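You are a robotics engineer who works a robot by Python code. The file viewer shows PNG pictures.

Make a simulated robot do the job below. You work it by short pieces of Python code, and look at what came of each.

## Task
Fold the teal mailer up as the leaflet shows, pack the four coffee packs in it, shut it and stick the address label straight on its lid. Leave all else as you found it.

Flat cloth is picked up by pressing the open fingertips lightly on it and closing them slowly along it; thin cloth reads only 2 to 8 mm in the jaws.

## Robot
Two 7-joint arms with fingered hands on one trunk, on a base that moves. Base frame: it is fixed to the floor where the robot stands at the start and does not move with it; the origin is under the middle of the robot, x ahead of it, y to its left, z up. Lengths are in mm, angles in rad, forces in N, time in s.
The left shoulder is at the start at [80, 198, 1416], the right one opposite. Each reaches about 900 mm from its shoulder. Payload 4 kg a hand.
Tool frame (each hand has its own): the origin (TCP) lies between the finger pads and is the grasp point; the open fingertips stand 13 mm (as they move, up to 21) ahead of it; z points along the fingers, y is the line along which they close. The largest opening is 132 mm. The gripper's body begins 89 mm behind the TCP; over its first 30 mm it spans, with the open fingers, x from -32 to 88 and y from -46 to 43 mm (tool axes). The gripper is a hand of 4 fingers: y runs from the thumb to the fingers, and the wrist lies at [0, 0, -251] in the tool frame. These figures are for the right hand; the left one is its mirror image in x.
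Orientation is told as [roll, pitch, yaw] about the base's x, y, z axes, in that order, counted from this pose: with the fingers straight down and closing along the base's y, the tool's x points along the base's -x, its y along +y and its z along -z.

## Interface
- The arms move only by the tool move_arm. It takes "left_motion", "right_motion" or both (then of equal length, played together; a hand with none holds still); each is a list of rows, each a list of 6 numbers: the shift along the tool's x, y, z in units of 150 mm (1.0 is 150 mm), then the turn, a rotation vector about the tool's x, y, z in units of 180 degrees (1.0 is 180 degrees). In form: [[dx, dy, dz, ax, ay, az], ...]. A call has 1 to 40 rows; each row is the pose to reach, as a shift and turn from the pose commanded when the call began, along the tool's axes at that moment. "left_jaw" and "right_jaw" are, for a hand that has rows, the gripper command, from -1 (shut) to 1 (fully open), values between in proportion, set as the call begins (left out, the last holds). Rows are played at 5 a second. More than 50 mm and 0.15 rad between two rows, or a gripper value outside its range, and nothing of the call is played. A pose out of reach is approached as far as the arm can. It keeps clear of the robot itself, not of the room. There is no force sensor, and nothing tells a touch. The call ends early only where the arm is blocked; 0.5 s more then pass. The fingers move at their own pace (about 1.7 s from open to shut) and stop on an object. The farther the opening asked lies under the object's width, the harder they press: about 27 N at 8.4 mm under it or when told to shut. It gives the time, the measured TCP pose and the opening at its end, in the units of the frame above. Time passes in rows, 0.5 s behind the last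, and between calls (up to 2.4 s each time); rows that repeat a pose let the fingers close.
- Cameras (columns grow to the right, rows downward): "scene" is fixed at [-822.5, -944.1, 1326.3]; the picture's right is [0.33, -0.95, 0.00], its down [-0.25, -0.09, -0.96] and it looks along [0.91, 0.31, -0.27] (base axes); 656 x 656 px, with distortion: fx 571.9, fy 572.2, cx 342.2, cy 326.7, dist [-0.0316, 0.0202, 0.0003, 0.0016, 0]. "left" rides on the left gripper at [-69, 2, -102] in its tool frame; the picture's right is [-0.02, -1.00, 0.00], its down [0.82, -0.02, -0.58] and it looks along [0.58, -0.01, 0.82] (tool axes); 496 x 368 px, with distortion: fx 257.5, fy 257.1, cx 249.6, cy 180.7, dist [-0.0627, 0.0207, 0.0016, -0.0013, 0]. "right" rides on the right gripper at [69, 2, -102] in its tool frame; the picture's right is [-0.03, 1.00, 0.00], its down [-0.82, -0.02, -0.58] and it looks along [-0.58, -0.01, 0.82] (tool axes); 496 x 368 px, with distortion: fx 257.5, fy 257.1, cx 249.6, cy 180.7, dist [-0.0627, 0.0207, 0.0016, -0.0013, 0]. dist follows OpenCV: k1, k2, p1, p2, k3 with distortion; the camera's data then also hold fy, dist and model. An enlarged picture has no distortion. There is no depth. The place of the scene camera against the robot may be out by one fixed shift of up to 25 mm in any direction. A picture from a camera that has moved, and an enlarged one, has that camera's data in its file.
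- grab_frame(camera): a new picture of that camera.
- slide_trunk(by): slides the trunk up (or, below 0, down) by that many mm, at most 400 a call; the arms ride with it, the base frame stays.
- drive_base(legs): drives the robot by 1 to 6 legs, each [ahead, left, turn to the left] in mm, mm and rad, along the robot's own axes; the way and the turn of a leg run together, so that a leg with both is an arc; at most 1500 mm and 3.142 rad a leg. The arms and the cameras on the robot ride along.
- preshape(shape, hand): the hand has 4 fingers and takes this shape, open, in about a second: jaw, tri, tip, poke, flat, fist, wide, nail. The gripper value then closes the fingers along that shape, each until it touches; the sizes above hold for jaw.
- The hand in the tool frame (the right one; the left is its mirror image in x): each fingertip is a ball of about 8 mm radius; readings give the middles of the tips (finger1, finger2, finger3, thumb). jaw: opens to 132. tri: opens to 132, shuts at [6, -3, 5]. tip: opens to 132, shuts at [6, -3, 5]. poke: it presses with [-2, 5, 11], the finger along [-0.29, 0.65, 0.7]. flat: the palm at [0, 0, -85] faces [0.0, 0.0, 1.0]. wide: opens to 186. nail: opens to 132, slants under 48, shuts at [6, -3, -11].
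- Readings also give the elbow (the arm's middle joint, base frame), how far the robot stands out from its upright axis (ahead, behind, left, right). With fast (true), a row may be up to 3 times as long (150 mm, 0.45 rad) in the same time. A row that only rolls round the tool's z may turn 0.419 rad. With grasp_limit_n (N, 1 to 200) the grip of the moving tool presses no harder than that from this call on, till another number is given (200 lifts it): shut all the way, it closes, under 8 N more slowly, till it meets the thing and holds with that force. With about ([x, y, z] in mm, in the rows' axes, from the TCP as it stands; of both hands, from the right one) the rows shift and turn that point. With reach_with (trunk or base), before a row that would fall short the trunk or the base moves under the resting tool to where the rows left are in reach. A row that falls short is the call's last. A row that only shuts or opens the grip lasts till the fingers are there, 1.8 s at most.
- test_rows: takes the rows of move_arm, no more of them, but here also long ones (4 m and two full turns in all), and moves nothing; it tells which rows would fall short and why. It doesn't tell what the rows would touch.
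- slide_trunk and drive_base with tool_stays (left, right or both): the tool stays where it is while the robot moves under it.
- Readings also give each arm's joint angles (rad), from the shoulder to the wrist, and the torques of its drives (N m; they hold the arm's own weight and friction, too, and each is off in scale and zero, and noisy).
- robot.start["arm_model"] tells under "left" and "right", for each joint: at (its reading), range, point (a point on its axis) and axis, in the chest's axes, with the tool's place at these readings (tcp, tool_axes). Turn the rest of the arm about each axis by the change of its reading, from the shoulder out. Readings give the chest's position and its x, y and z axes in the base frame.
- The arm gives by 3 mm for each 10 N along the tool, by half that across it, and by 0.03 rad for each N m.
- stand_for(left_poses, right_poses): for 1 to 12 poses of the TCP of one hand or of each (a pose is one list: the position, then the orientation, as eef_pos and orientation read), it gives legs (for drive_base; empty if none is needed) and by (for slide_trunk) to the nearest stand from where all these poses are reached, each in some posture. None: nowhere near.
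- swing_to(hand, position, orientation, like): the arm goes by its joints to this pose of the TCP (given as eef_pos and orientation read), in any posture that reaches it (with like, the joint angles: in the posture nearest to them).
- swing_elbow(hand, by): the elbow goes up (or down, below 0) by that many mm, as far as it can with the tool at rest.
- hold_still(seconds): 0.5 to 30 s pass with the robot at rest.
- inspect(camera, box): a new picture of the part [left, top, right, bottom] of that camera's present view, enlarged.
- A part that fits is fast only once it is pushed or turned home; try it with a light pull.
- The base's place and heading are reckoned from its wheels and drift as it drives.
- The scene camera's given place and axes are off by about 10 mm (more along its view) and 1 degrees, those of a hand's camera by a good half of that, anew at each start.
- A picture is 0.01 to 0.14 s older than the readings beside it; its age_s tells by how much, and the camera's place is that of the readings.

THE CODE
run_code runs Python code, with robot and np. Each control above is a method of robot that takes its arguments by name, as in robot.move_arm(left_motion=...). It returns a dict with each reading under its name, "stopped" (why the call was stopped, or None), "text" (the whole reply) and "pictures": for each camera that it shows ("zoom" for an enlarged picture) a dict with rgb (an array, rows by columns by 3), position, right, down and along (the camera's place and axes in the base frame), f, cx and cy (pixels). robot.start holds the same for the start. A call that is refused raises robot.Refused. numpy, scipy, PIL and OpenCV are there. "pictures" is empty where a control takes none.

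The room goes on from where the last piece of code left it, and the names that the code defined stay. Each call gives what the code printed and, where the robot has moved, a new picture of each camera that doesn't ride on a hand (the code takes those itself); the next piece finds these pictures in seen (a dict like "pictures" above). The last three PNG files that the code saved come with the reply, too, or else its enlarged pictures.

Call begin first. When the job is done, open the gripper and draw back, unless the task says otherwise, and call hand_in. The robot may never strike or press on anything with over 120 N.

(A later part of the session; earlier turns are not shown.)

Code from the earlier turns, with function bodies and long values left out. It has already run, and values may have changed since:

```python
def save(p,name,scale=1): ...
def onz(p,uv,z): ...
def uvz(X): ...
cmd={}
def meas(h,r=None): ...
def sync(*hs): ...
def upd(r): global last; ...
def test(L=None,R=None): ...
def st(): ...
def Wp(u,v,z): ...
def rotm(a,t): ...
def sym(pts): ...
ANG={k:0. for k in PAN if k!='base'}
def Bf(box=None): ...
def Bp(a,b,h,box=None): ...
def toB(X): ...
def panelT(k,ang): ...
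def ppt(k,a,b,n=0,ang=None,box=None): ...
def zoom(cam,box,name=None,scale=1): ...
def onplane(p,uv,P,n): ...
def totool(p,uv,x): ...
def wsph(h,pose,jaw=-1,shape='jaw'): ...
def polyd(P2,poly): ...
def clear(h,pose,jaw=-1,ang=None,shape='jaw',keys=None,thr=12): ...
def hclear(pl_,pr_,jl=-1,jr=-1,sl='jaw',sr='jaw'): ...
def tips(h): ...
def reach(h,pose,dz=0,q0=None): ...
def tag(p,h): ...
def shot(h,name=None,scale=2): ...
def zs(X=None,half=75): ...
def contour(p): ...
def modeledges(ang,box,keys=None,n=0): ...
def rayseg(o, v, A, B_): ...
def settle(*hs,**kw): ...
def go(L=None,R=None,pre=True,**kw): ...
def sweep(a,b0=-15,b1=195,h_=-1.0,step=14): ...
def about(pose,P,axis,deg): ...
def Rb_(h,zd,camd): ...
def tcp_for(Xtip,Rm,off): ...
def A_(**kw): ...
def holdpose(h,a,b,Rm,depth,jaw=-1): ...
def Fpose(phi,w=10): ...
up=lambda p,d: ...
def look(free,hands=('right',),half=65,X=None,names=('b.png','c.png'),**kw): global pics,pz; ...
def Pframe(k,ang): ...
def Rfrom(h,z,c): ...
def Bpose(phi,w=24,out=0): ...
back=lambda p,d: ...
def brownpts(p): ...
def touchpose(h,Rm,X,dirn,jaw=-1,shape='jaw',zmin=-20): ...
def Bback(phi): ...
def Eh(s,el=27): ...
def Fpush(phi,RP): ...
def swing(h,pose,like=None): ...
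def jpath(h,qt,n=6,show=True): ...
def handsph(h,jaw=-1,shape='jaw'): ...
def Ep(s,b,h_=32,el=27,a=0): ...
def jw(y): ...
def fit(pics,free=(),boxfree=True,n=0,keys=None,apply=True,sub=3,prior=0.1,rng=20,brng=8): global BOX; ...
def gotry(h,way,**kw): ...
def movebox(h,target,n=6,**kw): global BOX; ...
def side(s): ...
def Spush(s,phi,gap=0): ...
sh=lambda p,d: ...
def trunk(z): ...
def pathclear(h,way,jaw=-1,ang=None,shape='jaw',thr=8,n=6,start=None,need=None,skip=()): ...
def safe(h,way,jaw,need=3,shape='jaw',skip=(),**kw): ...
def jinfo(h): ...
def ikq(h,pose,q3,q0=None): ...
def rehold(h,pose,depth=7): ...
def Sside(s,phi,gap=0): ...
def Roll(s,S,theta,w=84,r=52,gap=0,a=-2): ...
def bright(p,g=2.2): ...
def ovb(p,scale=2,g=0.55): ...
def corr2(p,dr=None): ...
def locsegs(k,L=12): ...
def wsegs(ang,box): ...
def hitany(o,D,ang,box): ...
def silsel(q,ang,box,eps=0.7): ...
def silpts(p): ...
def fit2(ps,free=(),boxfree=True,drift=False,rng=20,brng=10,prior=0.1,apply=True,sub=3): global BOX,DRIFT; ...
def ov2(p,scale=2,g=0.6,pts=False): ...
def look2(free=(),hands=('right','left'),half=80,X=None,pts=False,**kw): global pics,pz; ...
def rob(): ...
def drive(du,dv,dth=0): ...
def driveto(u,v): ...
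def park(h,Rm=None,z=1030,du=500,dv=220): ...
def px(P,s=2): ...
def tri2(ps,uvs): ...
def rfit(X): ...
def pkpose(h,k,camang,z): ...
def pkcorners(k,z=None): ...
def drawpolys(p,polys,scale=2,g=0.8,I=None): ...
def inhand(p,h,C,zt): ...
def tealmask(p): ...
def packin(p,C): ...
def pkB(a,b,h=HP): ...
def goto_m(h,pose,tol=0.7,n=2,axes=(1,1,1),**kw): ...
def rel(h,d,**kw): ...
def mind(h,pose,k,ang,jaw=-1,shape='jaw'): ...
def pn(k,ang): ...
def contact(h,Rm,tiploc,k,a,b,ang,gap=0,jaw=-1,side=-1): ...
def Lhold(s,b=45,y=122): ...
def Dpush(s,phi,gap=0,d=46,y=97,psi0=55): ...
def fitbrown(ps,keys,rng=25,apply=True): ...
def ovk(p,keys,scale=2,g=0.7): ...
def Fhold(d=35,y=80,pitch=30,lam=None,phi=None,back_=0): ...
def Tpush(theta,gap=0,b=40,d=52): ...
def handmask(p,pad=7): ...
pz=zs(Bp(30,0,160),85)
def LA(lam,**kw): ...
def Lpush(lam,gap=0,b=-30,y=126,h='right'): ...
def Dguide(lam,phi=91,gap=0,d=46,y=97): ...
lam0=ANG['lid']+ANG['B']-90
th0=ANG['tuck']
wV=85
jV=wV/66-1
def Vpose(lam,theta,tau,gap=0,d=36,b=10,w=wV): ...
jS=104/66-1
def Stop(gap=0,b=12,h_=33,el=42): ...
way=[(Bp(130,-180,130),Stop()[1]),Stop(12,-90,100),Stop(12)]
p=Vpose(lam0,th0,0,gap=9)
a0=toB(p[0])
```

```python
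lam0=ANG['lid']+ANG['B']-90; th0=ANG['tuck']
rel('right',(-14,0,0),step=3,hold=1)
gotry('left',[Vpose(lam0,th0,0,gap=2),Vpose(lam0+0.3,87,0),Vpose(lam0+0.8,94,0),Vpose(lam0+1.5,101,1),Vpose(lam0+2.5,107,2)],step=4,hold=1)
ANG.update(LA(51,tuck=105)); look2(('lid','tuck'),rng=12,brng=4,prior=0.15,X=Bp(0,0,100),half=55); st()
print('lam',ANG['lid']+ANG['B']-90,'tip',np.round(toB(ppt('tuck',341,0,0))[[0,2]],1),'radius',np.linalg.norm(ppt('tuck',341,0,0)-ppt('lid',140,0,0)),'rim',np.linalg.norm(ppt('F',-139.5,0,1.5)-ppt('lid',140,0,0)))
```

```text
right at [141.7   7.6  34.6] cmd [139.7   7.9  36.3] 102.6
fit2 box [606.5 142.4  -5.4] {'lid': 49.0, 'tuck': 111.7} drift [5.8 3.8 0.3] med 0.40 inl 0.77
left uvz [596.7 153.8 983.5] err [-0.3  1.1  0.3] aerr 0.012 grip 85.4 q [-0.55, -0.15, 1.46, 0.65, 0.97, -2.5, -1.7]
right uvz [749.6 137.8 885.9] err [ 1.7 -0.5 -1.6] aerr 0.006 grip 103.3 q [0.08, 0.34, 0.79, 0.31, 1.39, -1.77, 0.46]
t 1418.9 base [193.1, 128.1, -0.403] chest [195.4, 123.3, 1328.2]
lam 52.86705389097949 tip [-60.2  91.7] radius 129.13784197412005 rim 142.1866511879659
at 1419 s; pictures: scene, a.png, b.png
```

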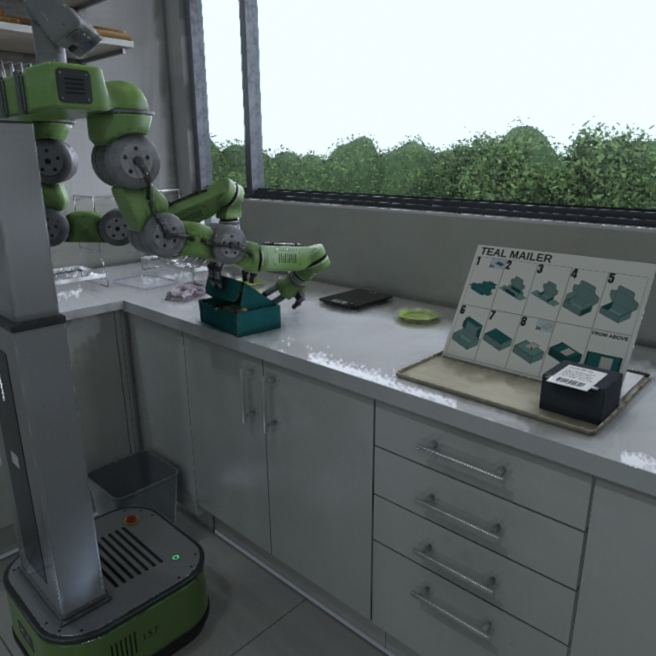

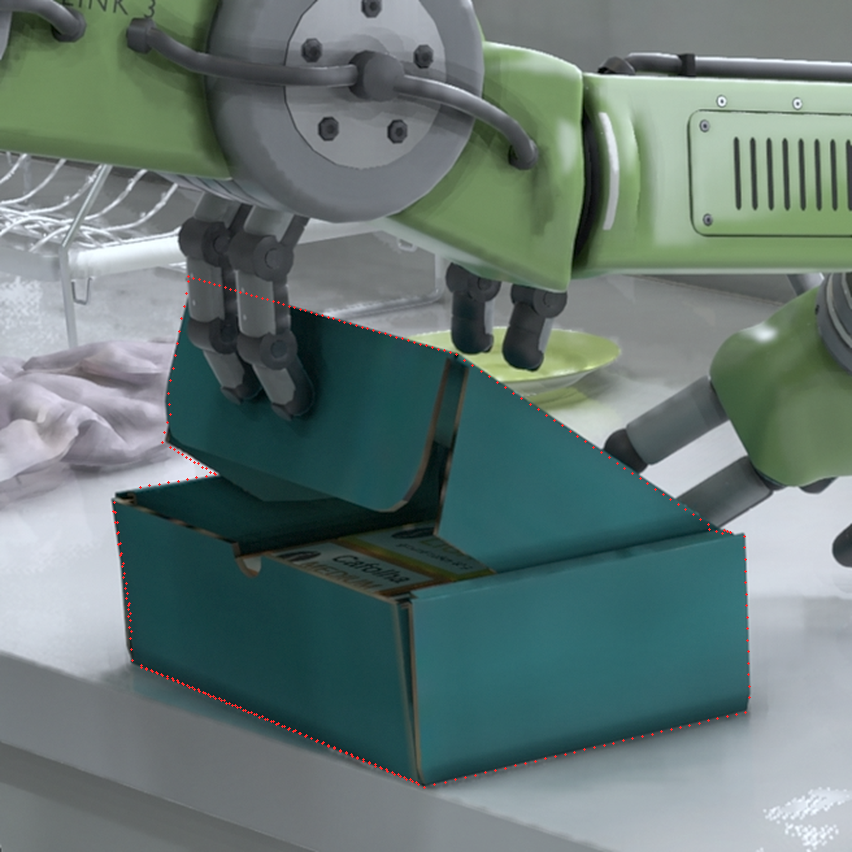

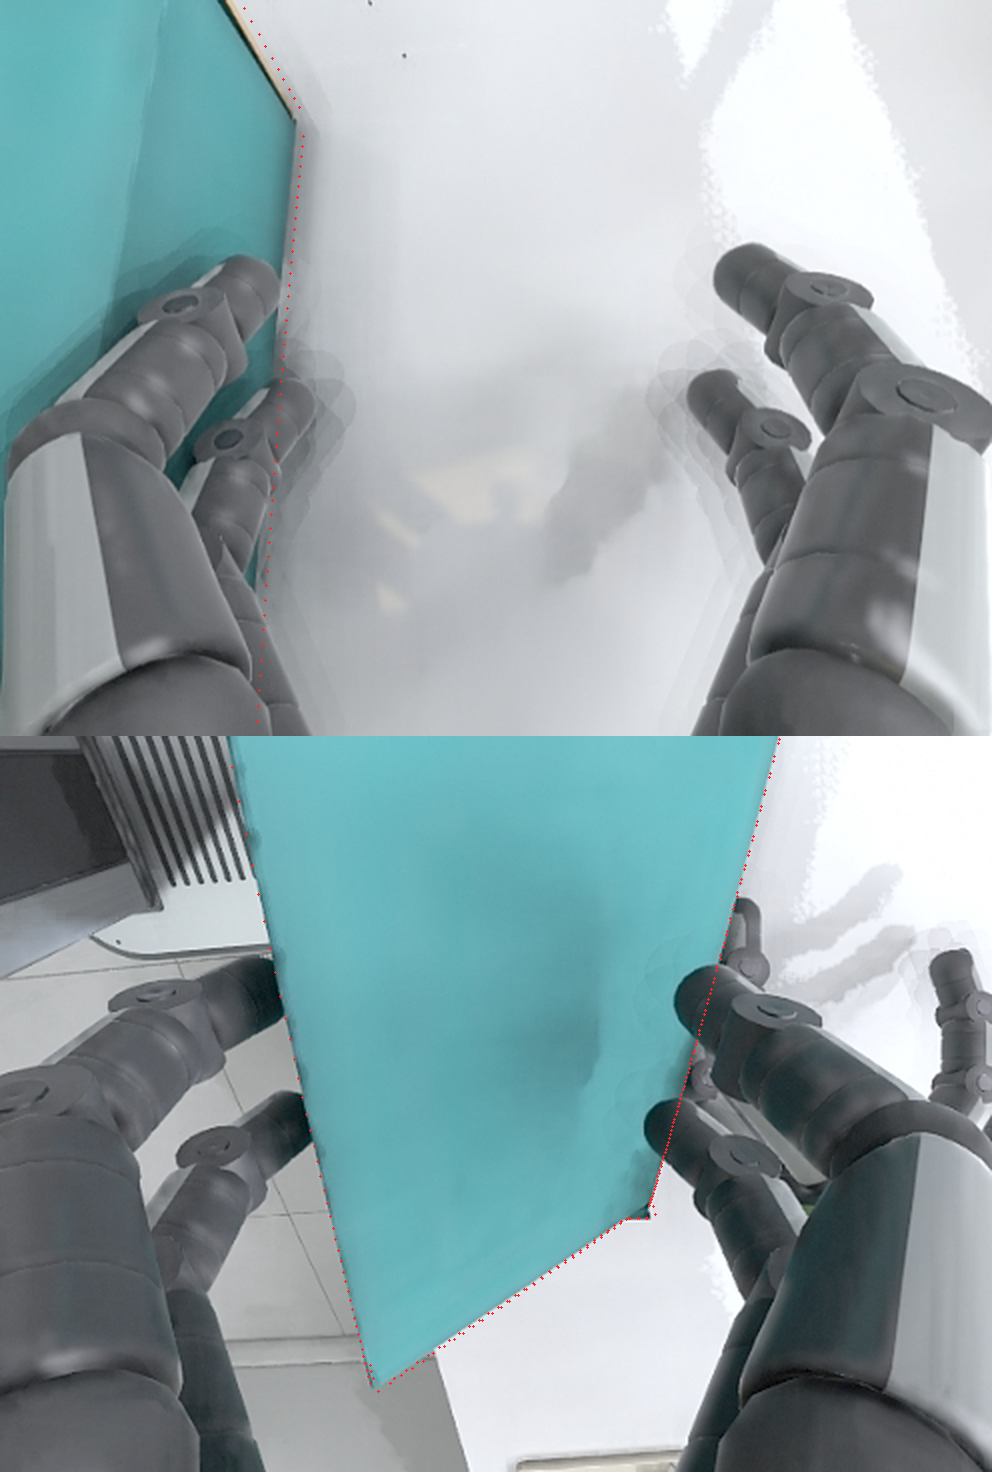

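```python
lam1=ANG['lid']+ANG['B']-90; Ph=ppt('lid',140,0,0); bax=Bf()[1][:,1]; tl=np.array([0,wV/2+8,5]); tip1=cmd['left'][0]+cmd['left'][1]@tl
def Vrot(dl,tau,out=0):
    X=Ph+rotm(-bax,np.radians(dl))@(tip1-Ph); X=X-Bf()[1][:,0]*out; t=np.radians(tau); Rm=Rb_('left',(np.sin(t),0,-np.cos(t)),(0,1,0)); return (X-Rm@tl,Rm)
def backgap(p,lam):
    X=p[0]+p[1]@np.array([0,-wV/2-8,5]); Rk,t=panelT('lid',LA(lam)); L_=Rk.T@(toB(X)-t); return round(-L_[2]-1.5-9.5,1),round(L_[0]-140)
dls=(4,8,12,15,17.5); taus=[]
for dl in dls:
    ta=2
    while backgap(Vrot(dl,ta),lam1+dl)[0]<1.5: ta+=0.5
    taus.append(ta); print(dl,ta,backgap(Vrot(dl,ta),lam1+dl),clear('left',Vrot(dl,ta,1.5),jV,LA(lam1+dl,tuck=106),keys=['F']))
gotry('left',[Vrot(dl,ta,min(dl/6,1.5)) for dl,ta in zip(dls,taus)],step=5,hold=1)
ANG.update(LA(lam1+17,tuck=105)); look2(('lid',),rng=8,brng=3,prior=0.15,X=Bp(0,0,80),half=50); st(); save(bright(pz,1.4),'a.png',1.3)
print('lam',ANG['lid']+ANG['B']-90)
```

```text
4 2 (np.float64(15.5), 53) {}
8 2 (np.float64(9.6), 50) {}
12 2 (np.float64(3.5), 46) {}
15 4.0 (np.float64(1.9), 45) {}
17.5 6.5 (np.float64(1.9), 45) {'F': 7.6}
fit2 box [605.7 141.2  -5.3] {'lid': 67.7} drift [5.8 3.8 0.3] med 0.37 inl 0.73
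left uvz [583.6 155.3 946.8] err [-0.   1.9  0.6] aerr 0.008 grip 84.8 q [-0.59, -0.3, 1.37, 0.87, 0.81, -2.34, -1.8]
right uvz [749.9 138.  885.9] err [ 1.9 -0.4 -1.6] aerr 0.008 grip 103.4 q [0.08, 0.34, 0.79, 0.31, 1.39, -1.77, 0.46]
t 1421.4 base [193.1, 128.1, -0.403] chest [195.6, 123.2, 1328.2]
lam 71.5602992620752
at 1421 s; pictures: scene, b.png, a.png
```

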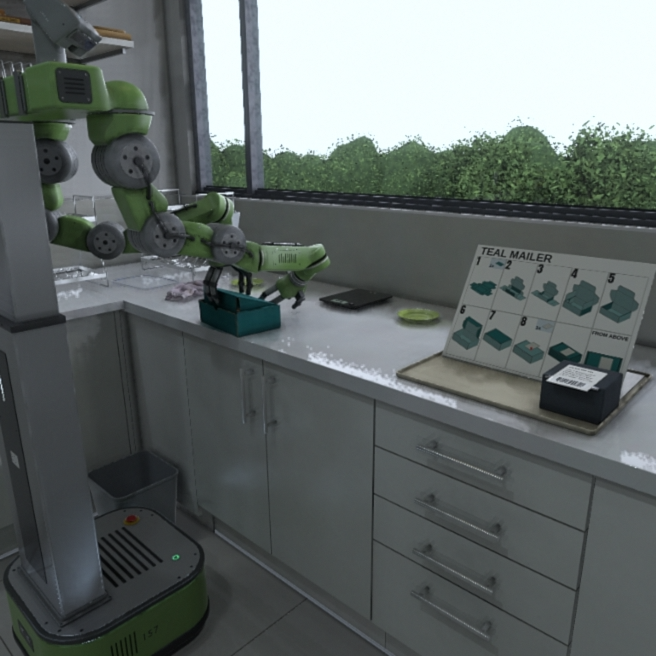

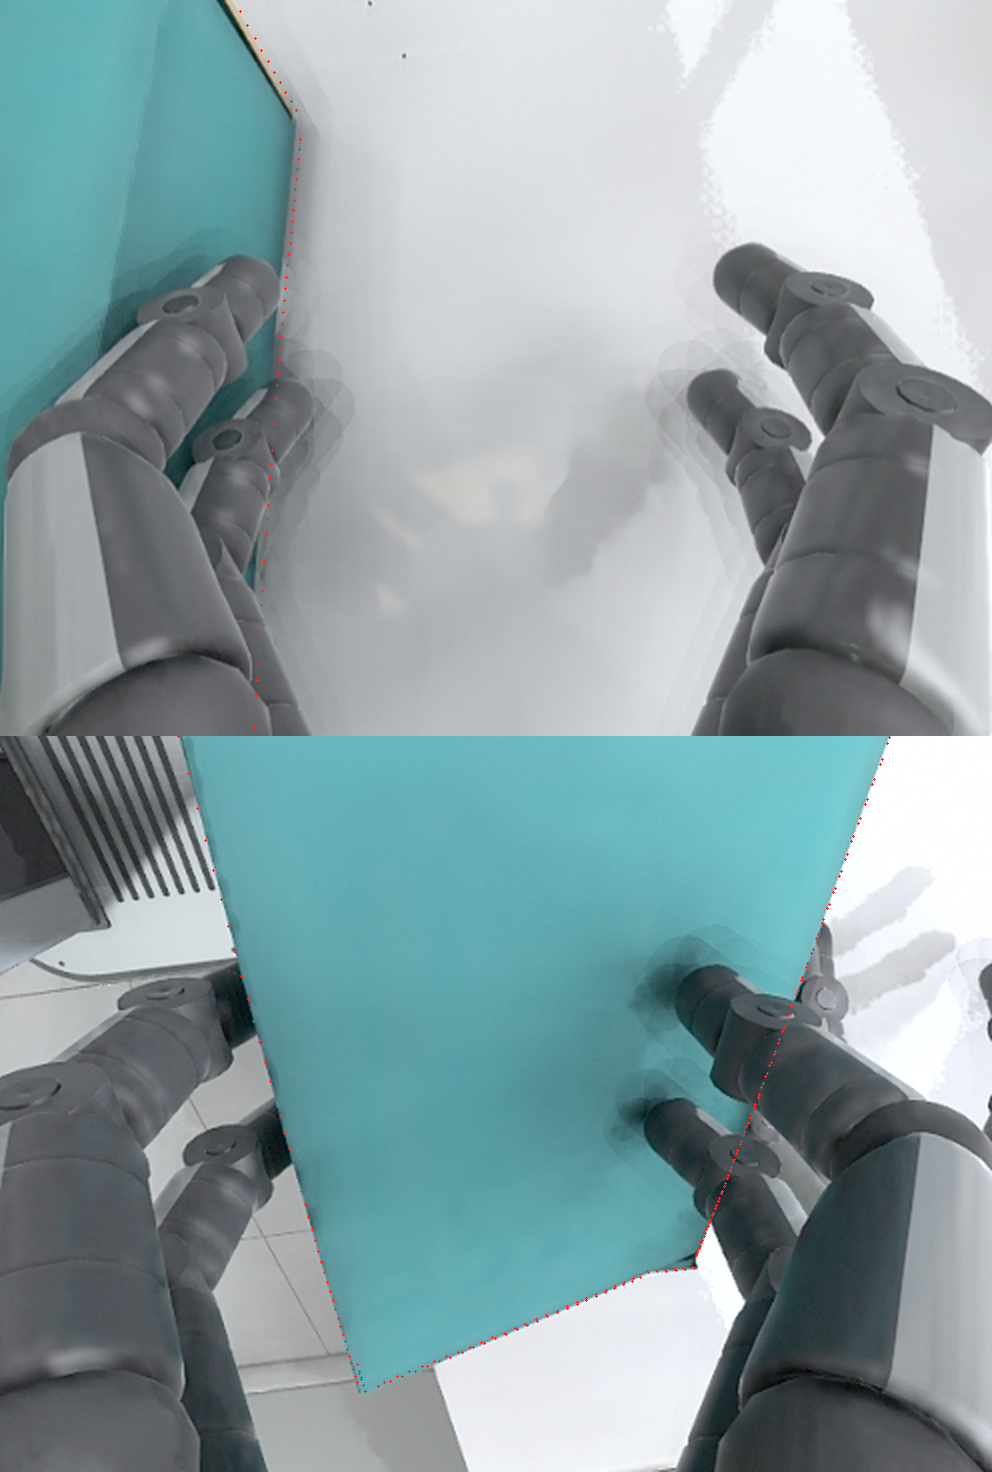

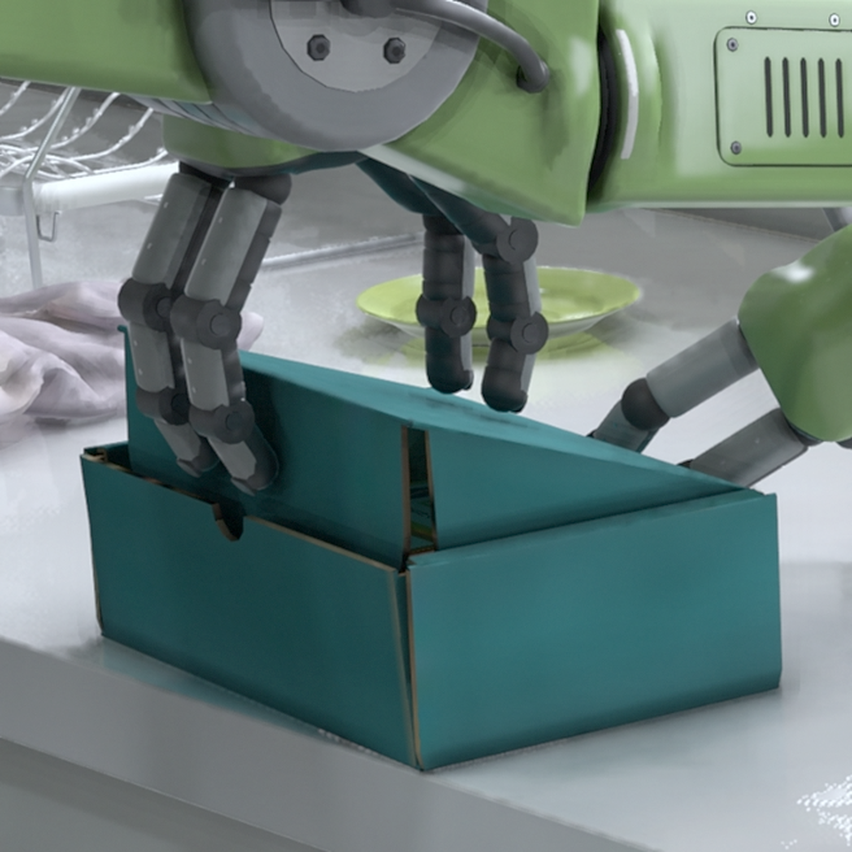

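```python
Rv=cmd['left'][1]; bl=np.array([0,-wV/2-8,5])
def Bpress(lam,y,gap=0,b=10): return (ppt('lid',140+y,b,-(1.5+9.5+gap),LA(lam))-Rv@bl,Rv)
lam2=ANG['lid']+ANG['B']-90
way=[Bpress(lam2,60,1),Bpress(lam2,85,1),Bpress(lam2,108,1)]+[Bpress(l,108) for l in (76,80,84,87)]
for p in way: print(np.round(toB(p[0]),0),clear('left',p,jV,keys=['F']),end=' ')
gotry('left',way,step=6,hold=1)
ANG.update(LA(87,tuck=92)); look2(('lid',),rng=8,brng=3,prior=0.15,X=Bp(0,0,70),half=48); st(); save(bright(pz,1.4),'a.png',1.3)
print('lam',ANG['lid']+ANG['B']-90,np.round(toB(np.array(tips('left'))),1))
```

```text
[-37.  10.  98.] {} [-61.  10. 106.] {} [-83.  10. 113.] {} [-86.  10. 104.] {} [-88.  10.  97.] {} [-90.  10.  90.] {} [-91.  10.  84.] {} fit2 box [603.1 142.3  -5. ] {'lid': 82.8} drift [5.8 3.8 0.3] med 0.57 inl 0.67
left uvz [517.9 160.1 935.3] err [ 2.1  0.5 -0.1] aerr 0.006 grip 85.5 q [-0.68, -0.6, 1.48, 1.06, 0.8, -2.33, -1.72]
right uvz [749.2 138.7 886. ] err [ 1.3  0.3 -1.5] aerr 0.003 grip 103.5 q [0.08, 0.33, 0.8, 0.31, 1.39, -1.77, 0.46]
t 1425.5 base [193.1, 128.1, -0.403] chest [195.3, 123.5, 1328.2]
lam 86.7208488749859 [[-134.3   28.1   72.5]
 [-135.9   -7.2   73.8]
 [ -34.3   -7.9   84. ]
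 [ -35.7   27.5   84.4]]
at 1426 s; pictures: scene, b.png, a.png
```

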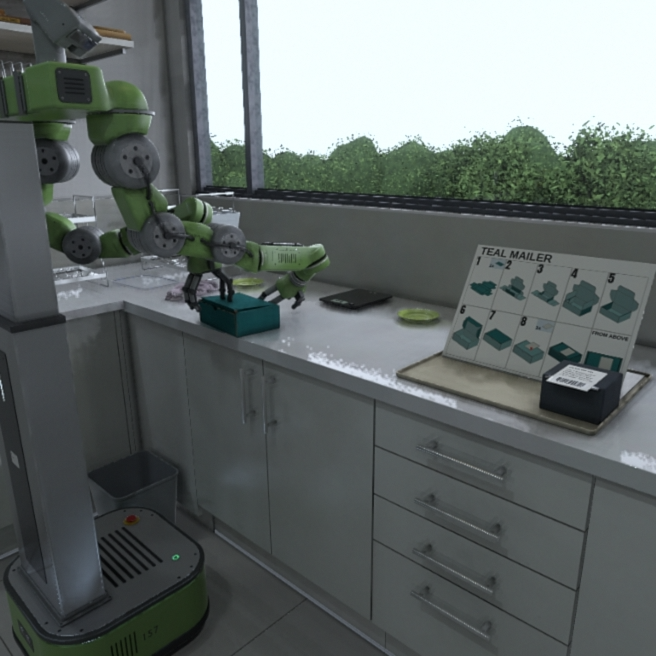

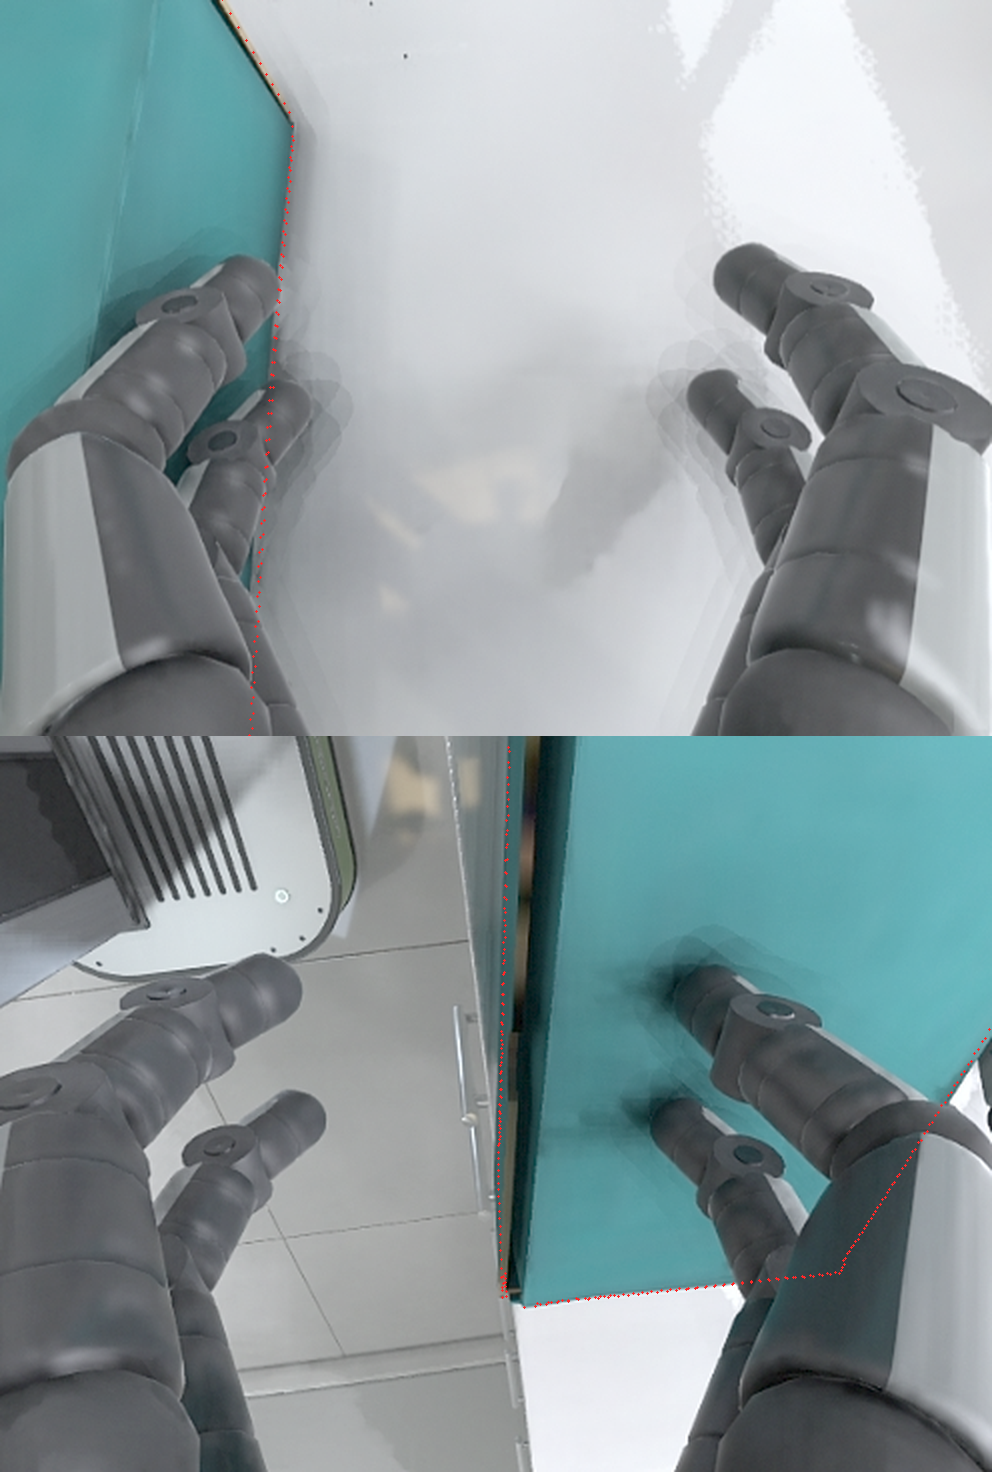

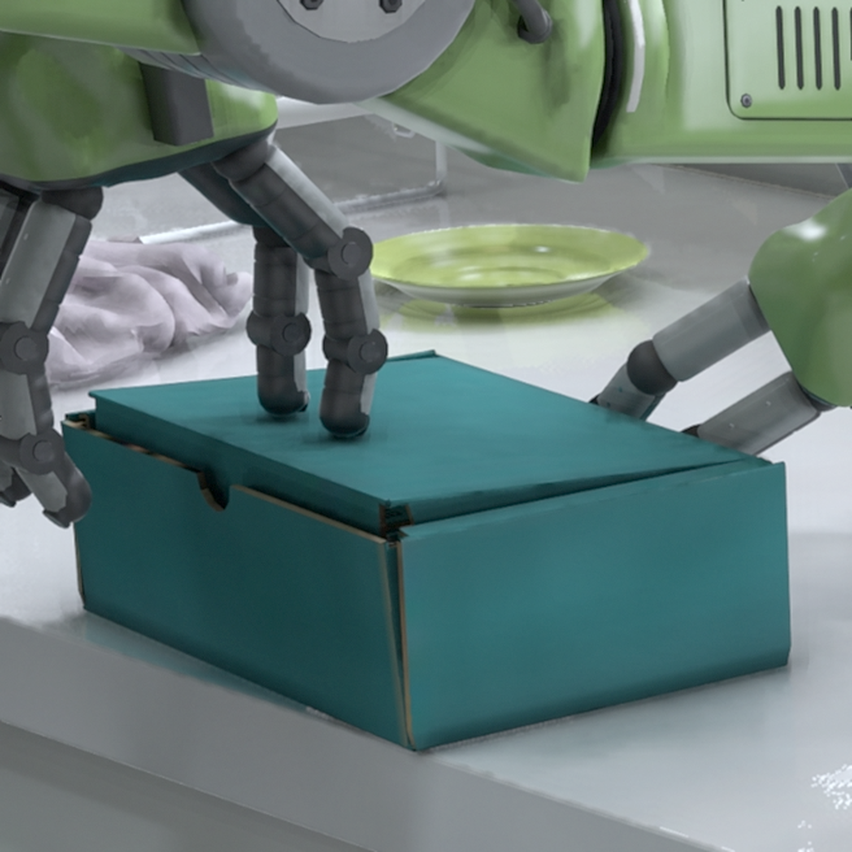

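```python
rel('right',(15,0,0),step=5); gotry('right',[Stop(15,-110,110)],step=15)
for i in range(4):
    rel('left',(0,0,-2.5),hold=2)
ANG.update(LA(90,tuck=90)); pz=zs(Bp(0,0,60),48); save(bright(pz,1.4),'a.png',1.3); pl=shot('left'); save(bright(pl,1.4),'b.png',2)
print(np.round(toB(np.array(tips('left'))),1))
```

```text
right at [160.9   7.7  35.4] cmd [159.6   8.8  36.3] 103.5
left at [-85.8   9.2  81.3] cmd [-88.5   9.7  81.7] 85.0
left at [-87.8  10.6  78.6] cmd [-88.5   9.7  79.2] 84.3
left at [-86.9  10.4  76.9] cmd [-88.5   9.7  76.7] 85.1
left at [-87.   10.5  75. ] cmd [-88.5   9.7  74.2] 84.3
[[-135.    28.1   63.3]
 [-136.4   -7.2   64.6]
 [ -36.8   -8.6   75.8]
 [ -36.4   27.7   75.4]]
at 1433 s; pictures: scene, a.png, b.png
```

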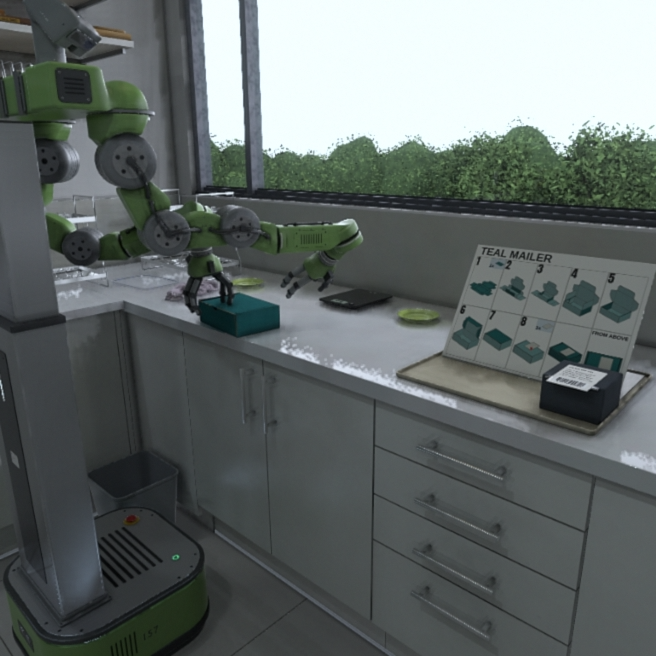

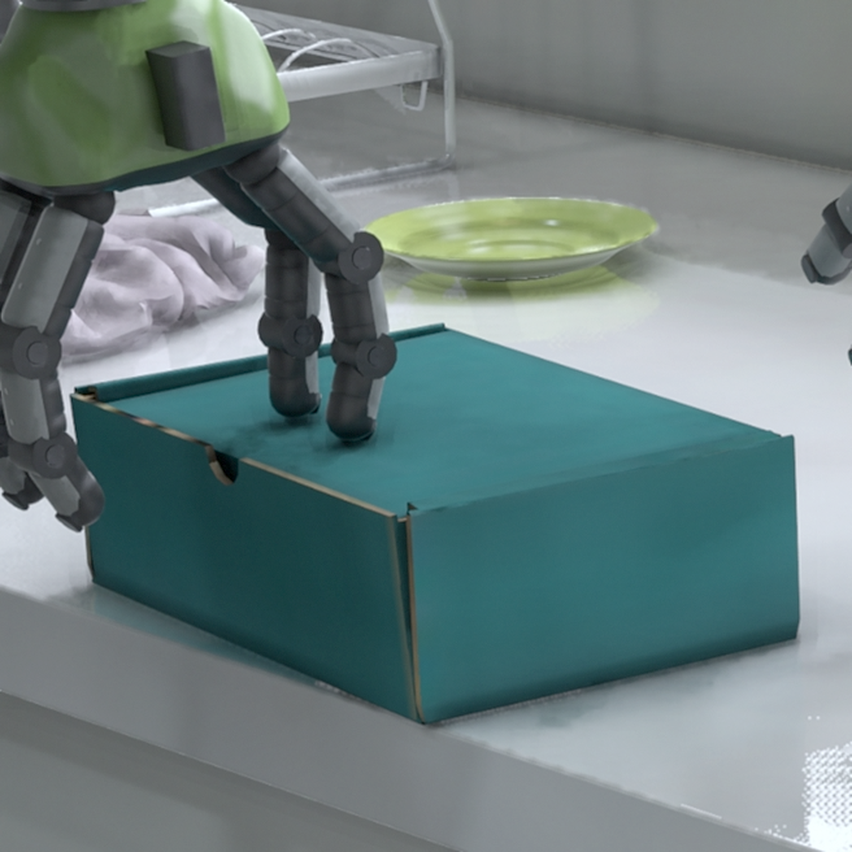

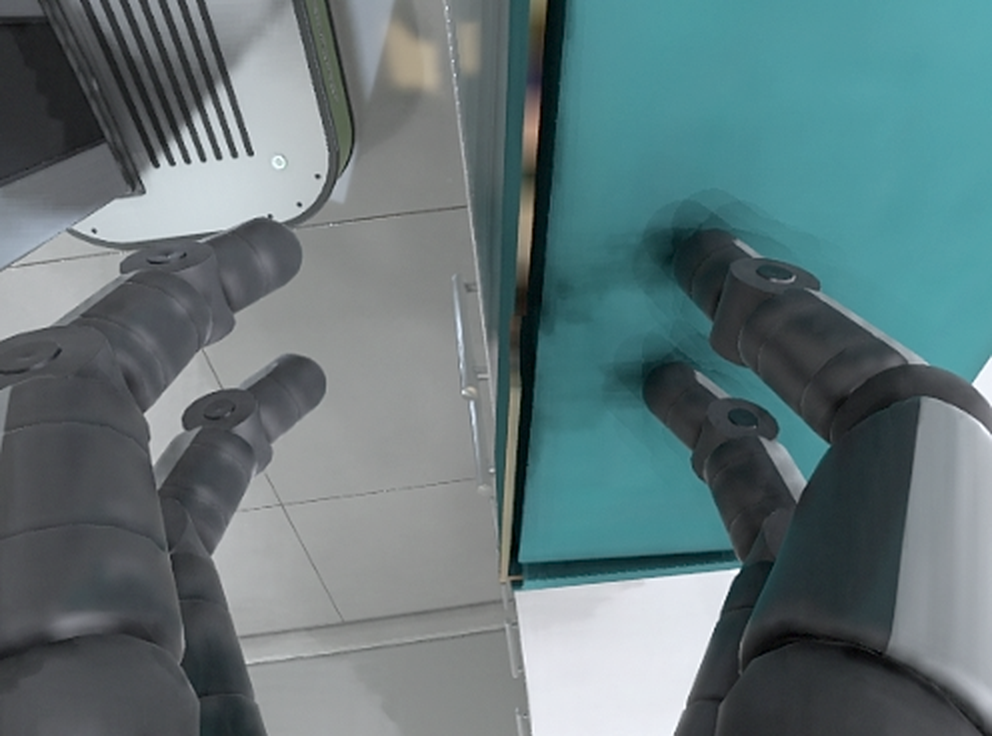

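```python
rel('left',(0,0,-1.5),hold=2)
r=upd(robot.hold_still(seconds=30)); print(np.round(toB(meas('left')[0]),1),np.round(toB(cmd['left'][0]),1))
rel('left',(0,0,14),step=3); 
RLl=Rb_('left',(0,0,-1),(0,1,0)); RRr=Rb_('right',(0,0,-1),(0,-1,0))
gotry('left',[(Bp(-55,40,125),RLl),(Bp(-5,120,130),RLl)],step=15,lj=0.8)
gotry('right',[(Bp(90,-150,135),Rb_('right',(0,0,-1),(-0.5,0.87,0)))],step=20,rj=0.8)
gotry('right',[(Bp(30,-150,135),Rb_('right',(0,0,-1),(-1,0,0)))],step=20)
gotry('right',[(Bp(-5,-120,130),RRr)],step=20,hold=2)
ANG.update(B=90,lid=90,tuck=90,dL=90,dR=90); look2(('lid',),rng=8,brng=6,prior=0.15,X=Bp(0,0,50),half=48,drift=True); st(); save(bright(pz,1.4),'c.png',1.3)
```

```text
left at [-88.7  10.9  73.6] cmd [-88.5   9.7  72.7] 84.7
[-88.6  10.9  73.6] [-88.5   9.7  72.7]
left at [-88.5  10.9  85.4] cmd [-88.5   9.7  86.7] 84.2
fit2 box [600.5 143.3  -5.8] {'lid': 96.6} drift [ 3.3  5.8 -0.1] med 0.52 inl 0.80
left uvz [610.7 264.5 979.9] err [ 2.1  2.3 -1.3] aerr 0.004 grip 118.0 q [-0.3, -0.29, 1.49, 0.77, 1.04, -2.57, -1.89]
right uvz [587.   25.9 981. ] err [-0.6  2.7 -0.2] aerr 0.006 grip 117.3 q [-0.09, -0.44, 1.44, 1.04, 1.26, -2.83, -1.7]
t 1476.4 base [193.1, 128.1, -0.403] chest [195.3, 123.4, 1337.0]
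at 1476 s; pictures: scene, a.png, b.png, c.png
```

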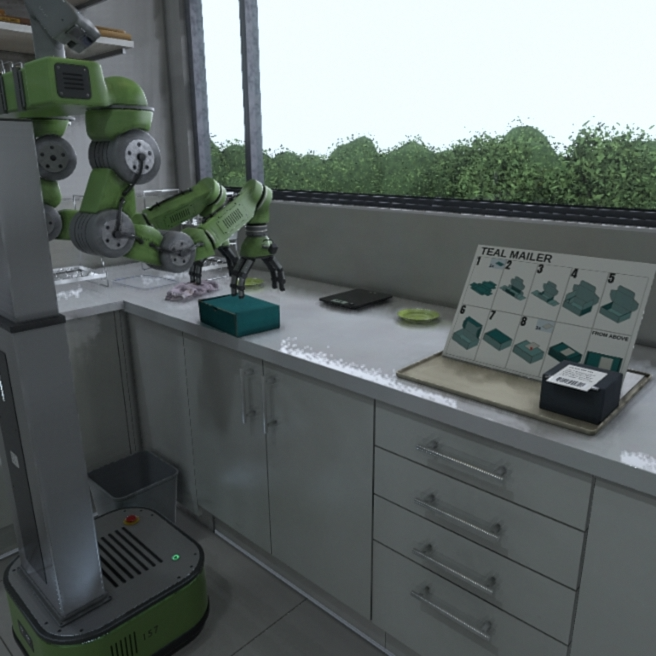

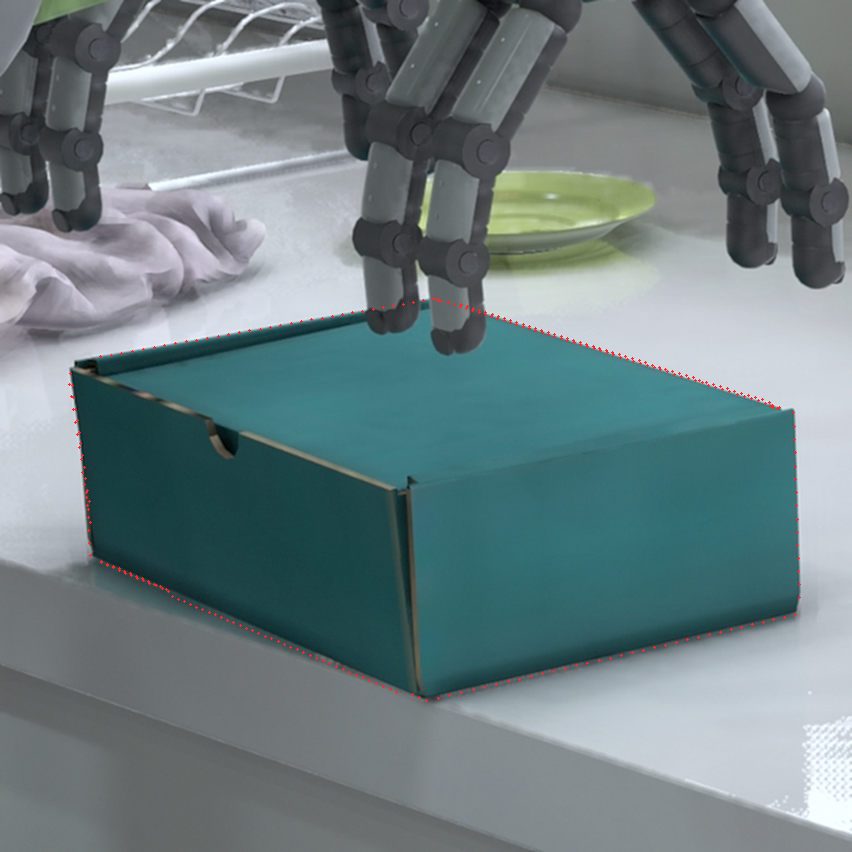

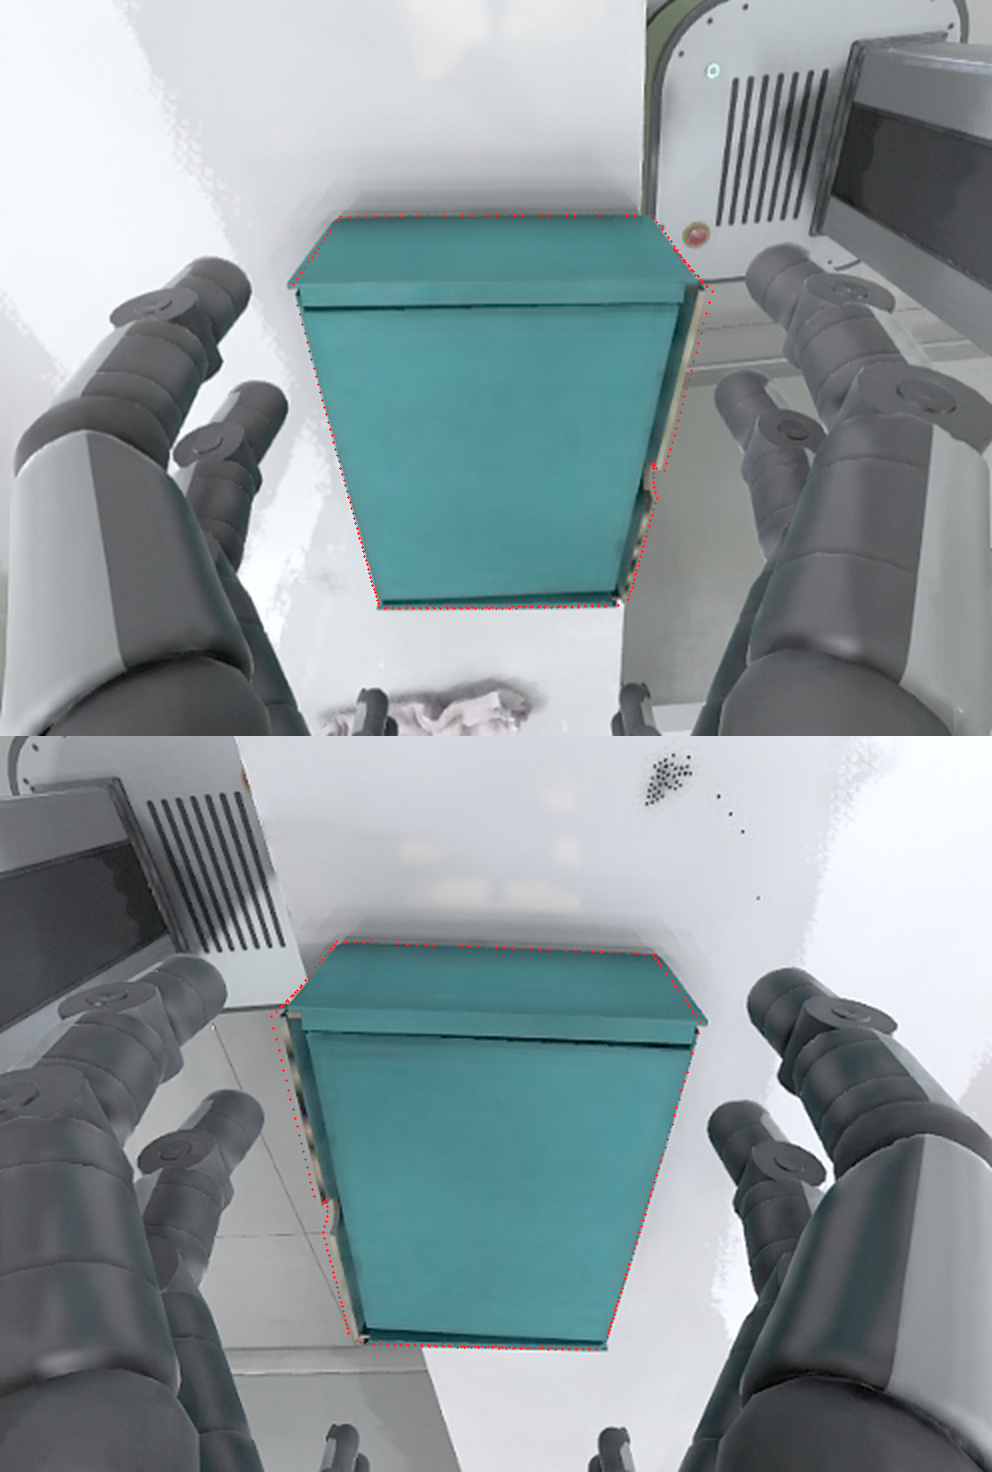

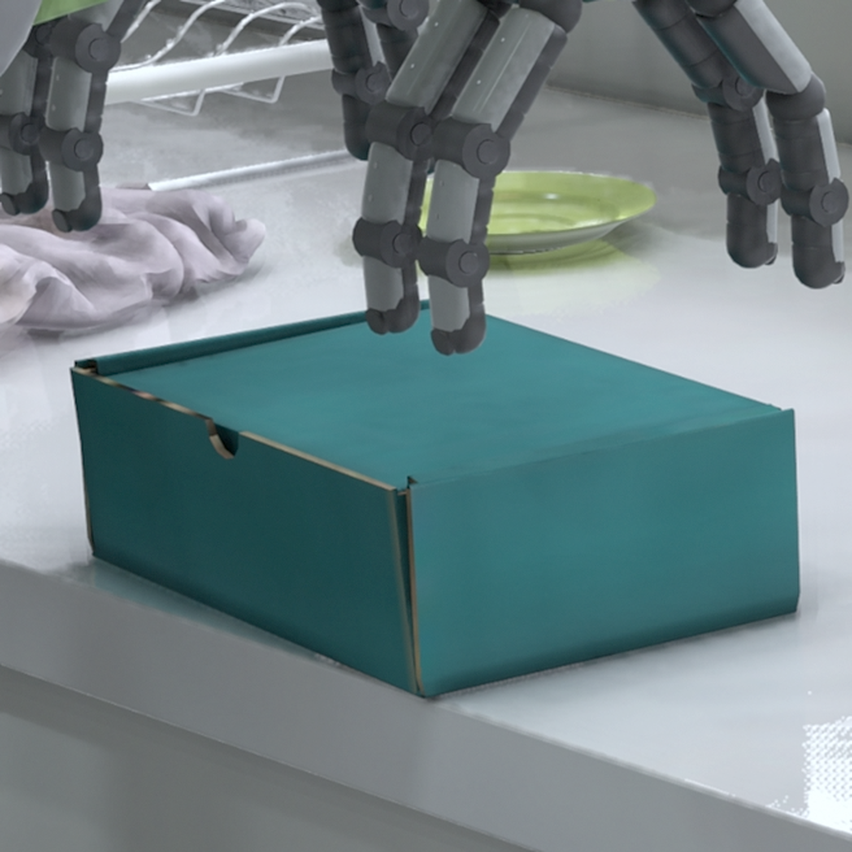

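```python
ANG.update(lid=92,tuck=88,F=86.5)
print('crumbs',np.round(uvz(onz(corr2(pics[1]),px([(758,898-736),(743,832-736),(668,780-736)]),849.7)),0))
print('box corners',np.round(uvz(np.array([Bp(a,b,0) for a in(-73,73) for b in (-109,109)])),0))
RRv=Rb_('right',(0,0,-1),(-1,0,0))
gotry('left',[(Bp(0,200,140),RLl)],step=25)
gotry('right',[(Bp(-40,-90,125),RRv)],step=20,rj=1)
pp=(Bp(-77-29-8,0,48),RRv); print(clear('right',pp,1,thr=15))
safe('right',[(Bp(-77-29-8,-5,120),RRv),pp],1,step=15); settle('right'); st()
rel('right',(8,0,0),step=3)
movebox('right',[632,138,0],n=8,step=4,hold=1)
rel('right',(-10,0,0),step=4); rel('right',(0,0,75),step=15)
RLl=Rb_('left',(0,0,-1),(0,1,0)); RRr=Rb_('right',(0,0,-1),(0,-1,0))
gotry('right',[(Bp(-10,-110,130),RRr)],step=20); gotry('left',[(Bp(-10,115,130),RLl)],step=20,hold=2)
look2((),brng=8,prior=0.15,X=Bp(0,0,50),half=48); st(); save(bright(pz,1.4),'c.png',1.3)
```

```text
crumbs [[728. 267. 850.]
 [716. 295. 850.]
 [683. 315. 850.]]
box corners [[517.  42. 851.]
 [539. 259. 851.]
 [662.  27. 851.]
 [684. 244. 851.]]
{'F': 8.7}
left uvz [623.1 345.5 990.7] err [ 2.4  3.2 -0.5] aerr 0.002 grip 118.0 q [-0.1, -0.3, 1.54, 0.77, 1.11, -2.65, -2.02]
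right uvz [487.6 155.3 898.6] err [ 0.5  0.5 -0.6] aerr 0.011 grip 131.0 q [-0.54, -0.75, 1.4, 1.21, 0.88, -2.36, -0.05]
t 1485.1 base [193.1, 128.1, -0.403] chest [195.1, 124.6, 1331.6]
right at [-104.7   -0.3   47.6] cmd [-106.    0.   48.] 131.0
right at [-115.3   -0.8   47.9] cmd [-116.    0.   48.] 131.8
right at [-115.2   -0.7  120.8] cmd [-116.    0.  123.] 131.8
fit2 box [630.7 139.3   0. ] {} drift [ 3.3  5.8 -0.1] med 0.58 inl 0.79
left uvz [623.7 252.7 979.1] err [ 1.7 -0.3 -2.1] aerr 0.006 grip 118.0 q [-0.32, -0.22, 1.43, 0.73, 1.0, -2.53, -1.82]
right uvz [623.7  27.3 980.5] err [ 1.7 -0.7 -0.7] aerr 0.006 grip 131.8 q [-0.09, -0.28, 1.36, 0.92, 1.11, -2.66, -1.94]
t 1497.1 base [193.1, 128.1, -0.403] chest [195.6, 121.9, 1344.5]
at 1497 s; pictures: scene, a.png, b.png, c.png
```

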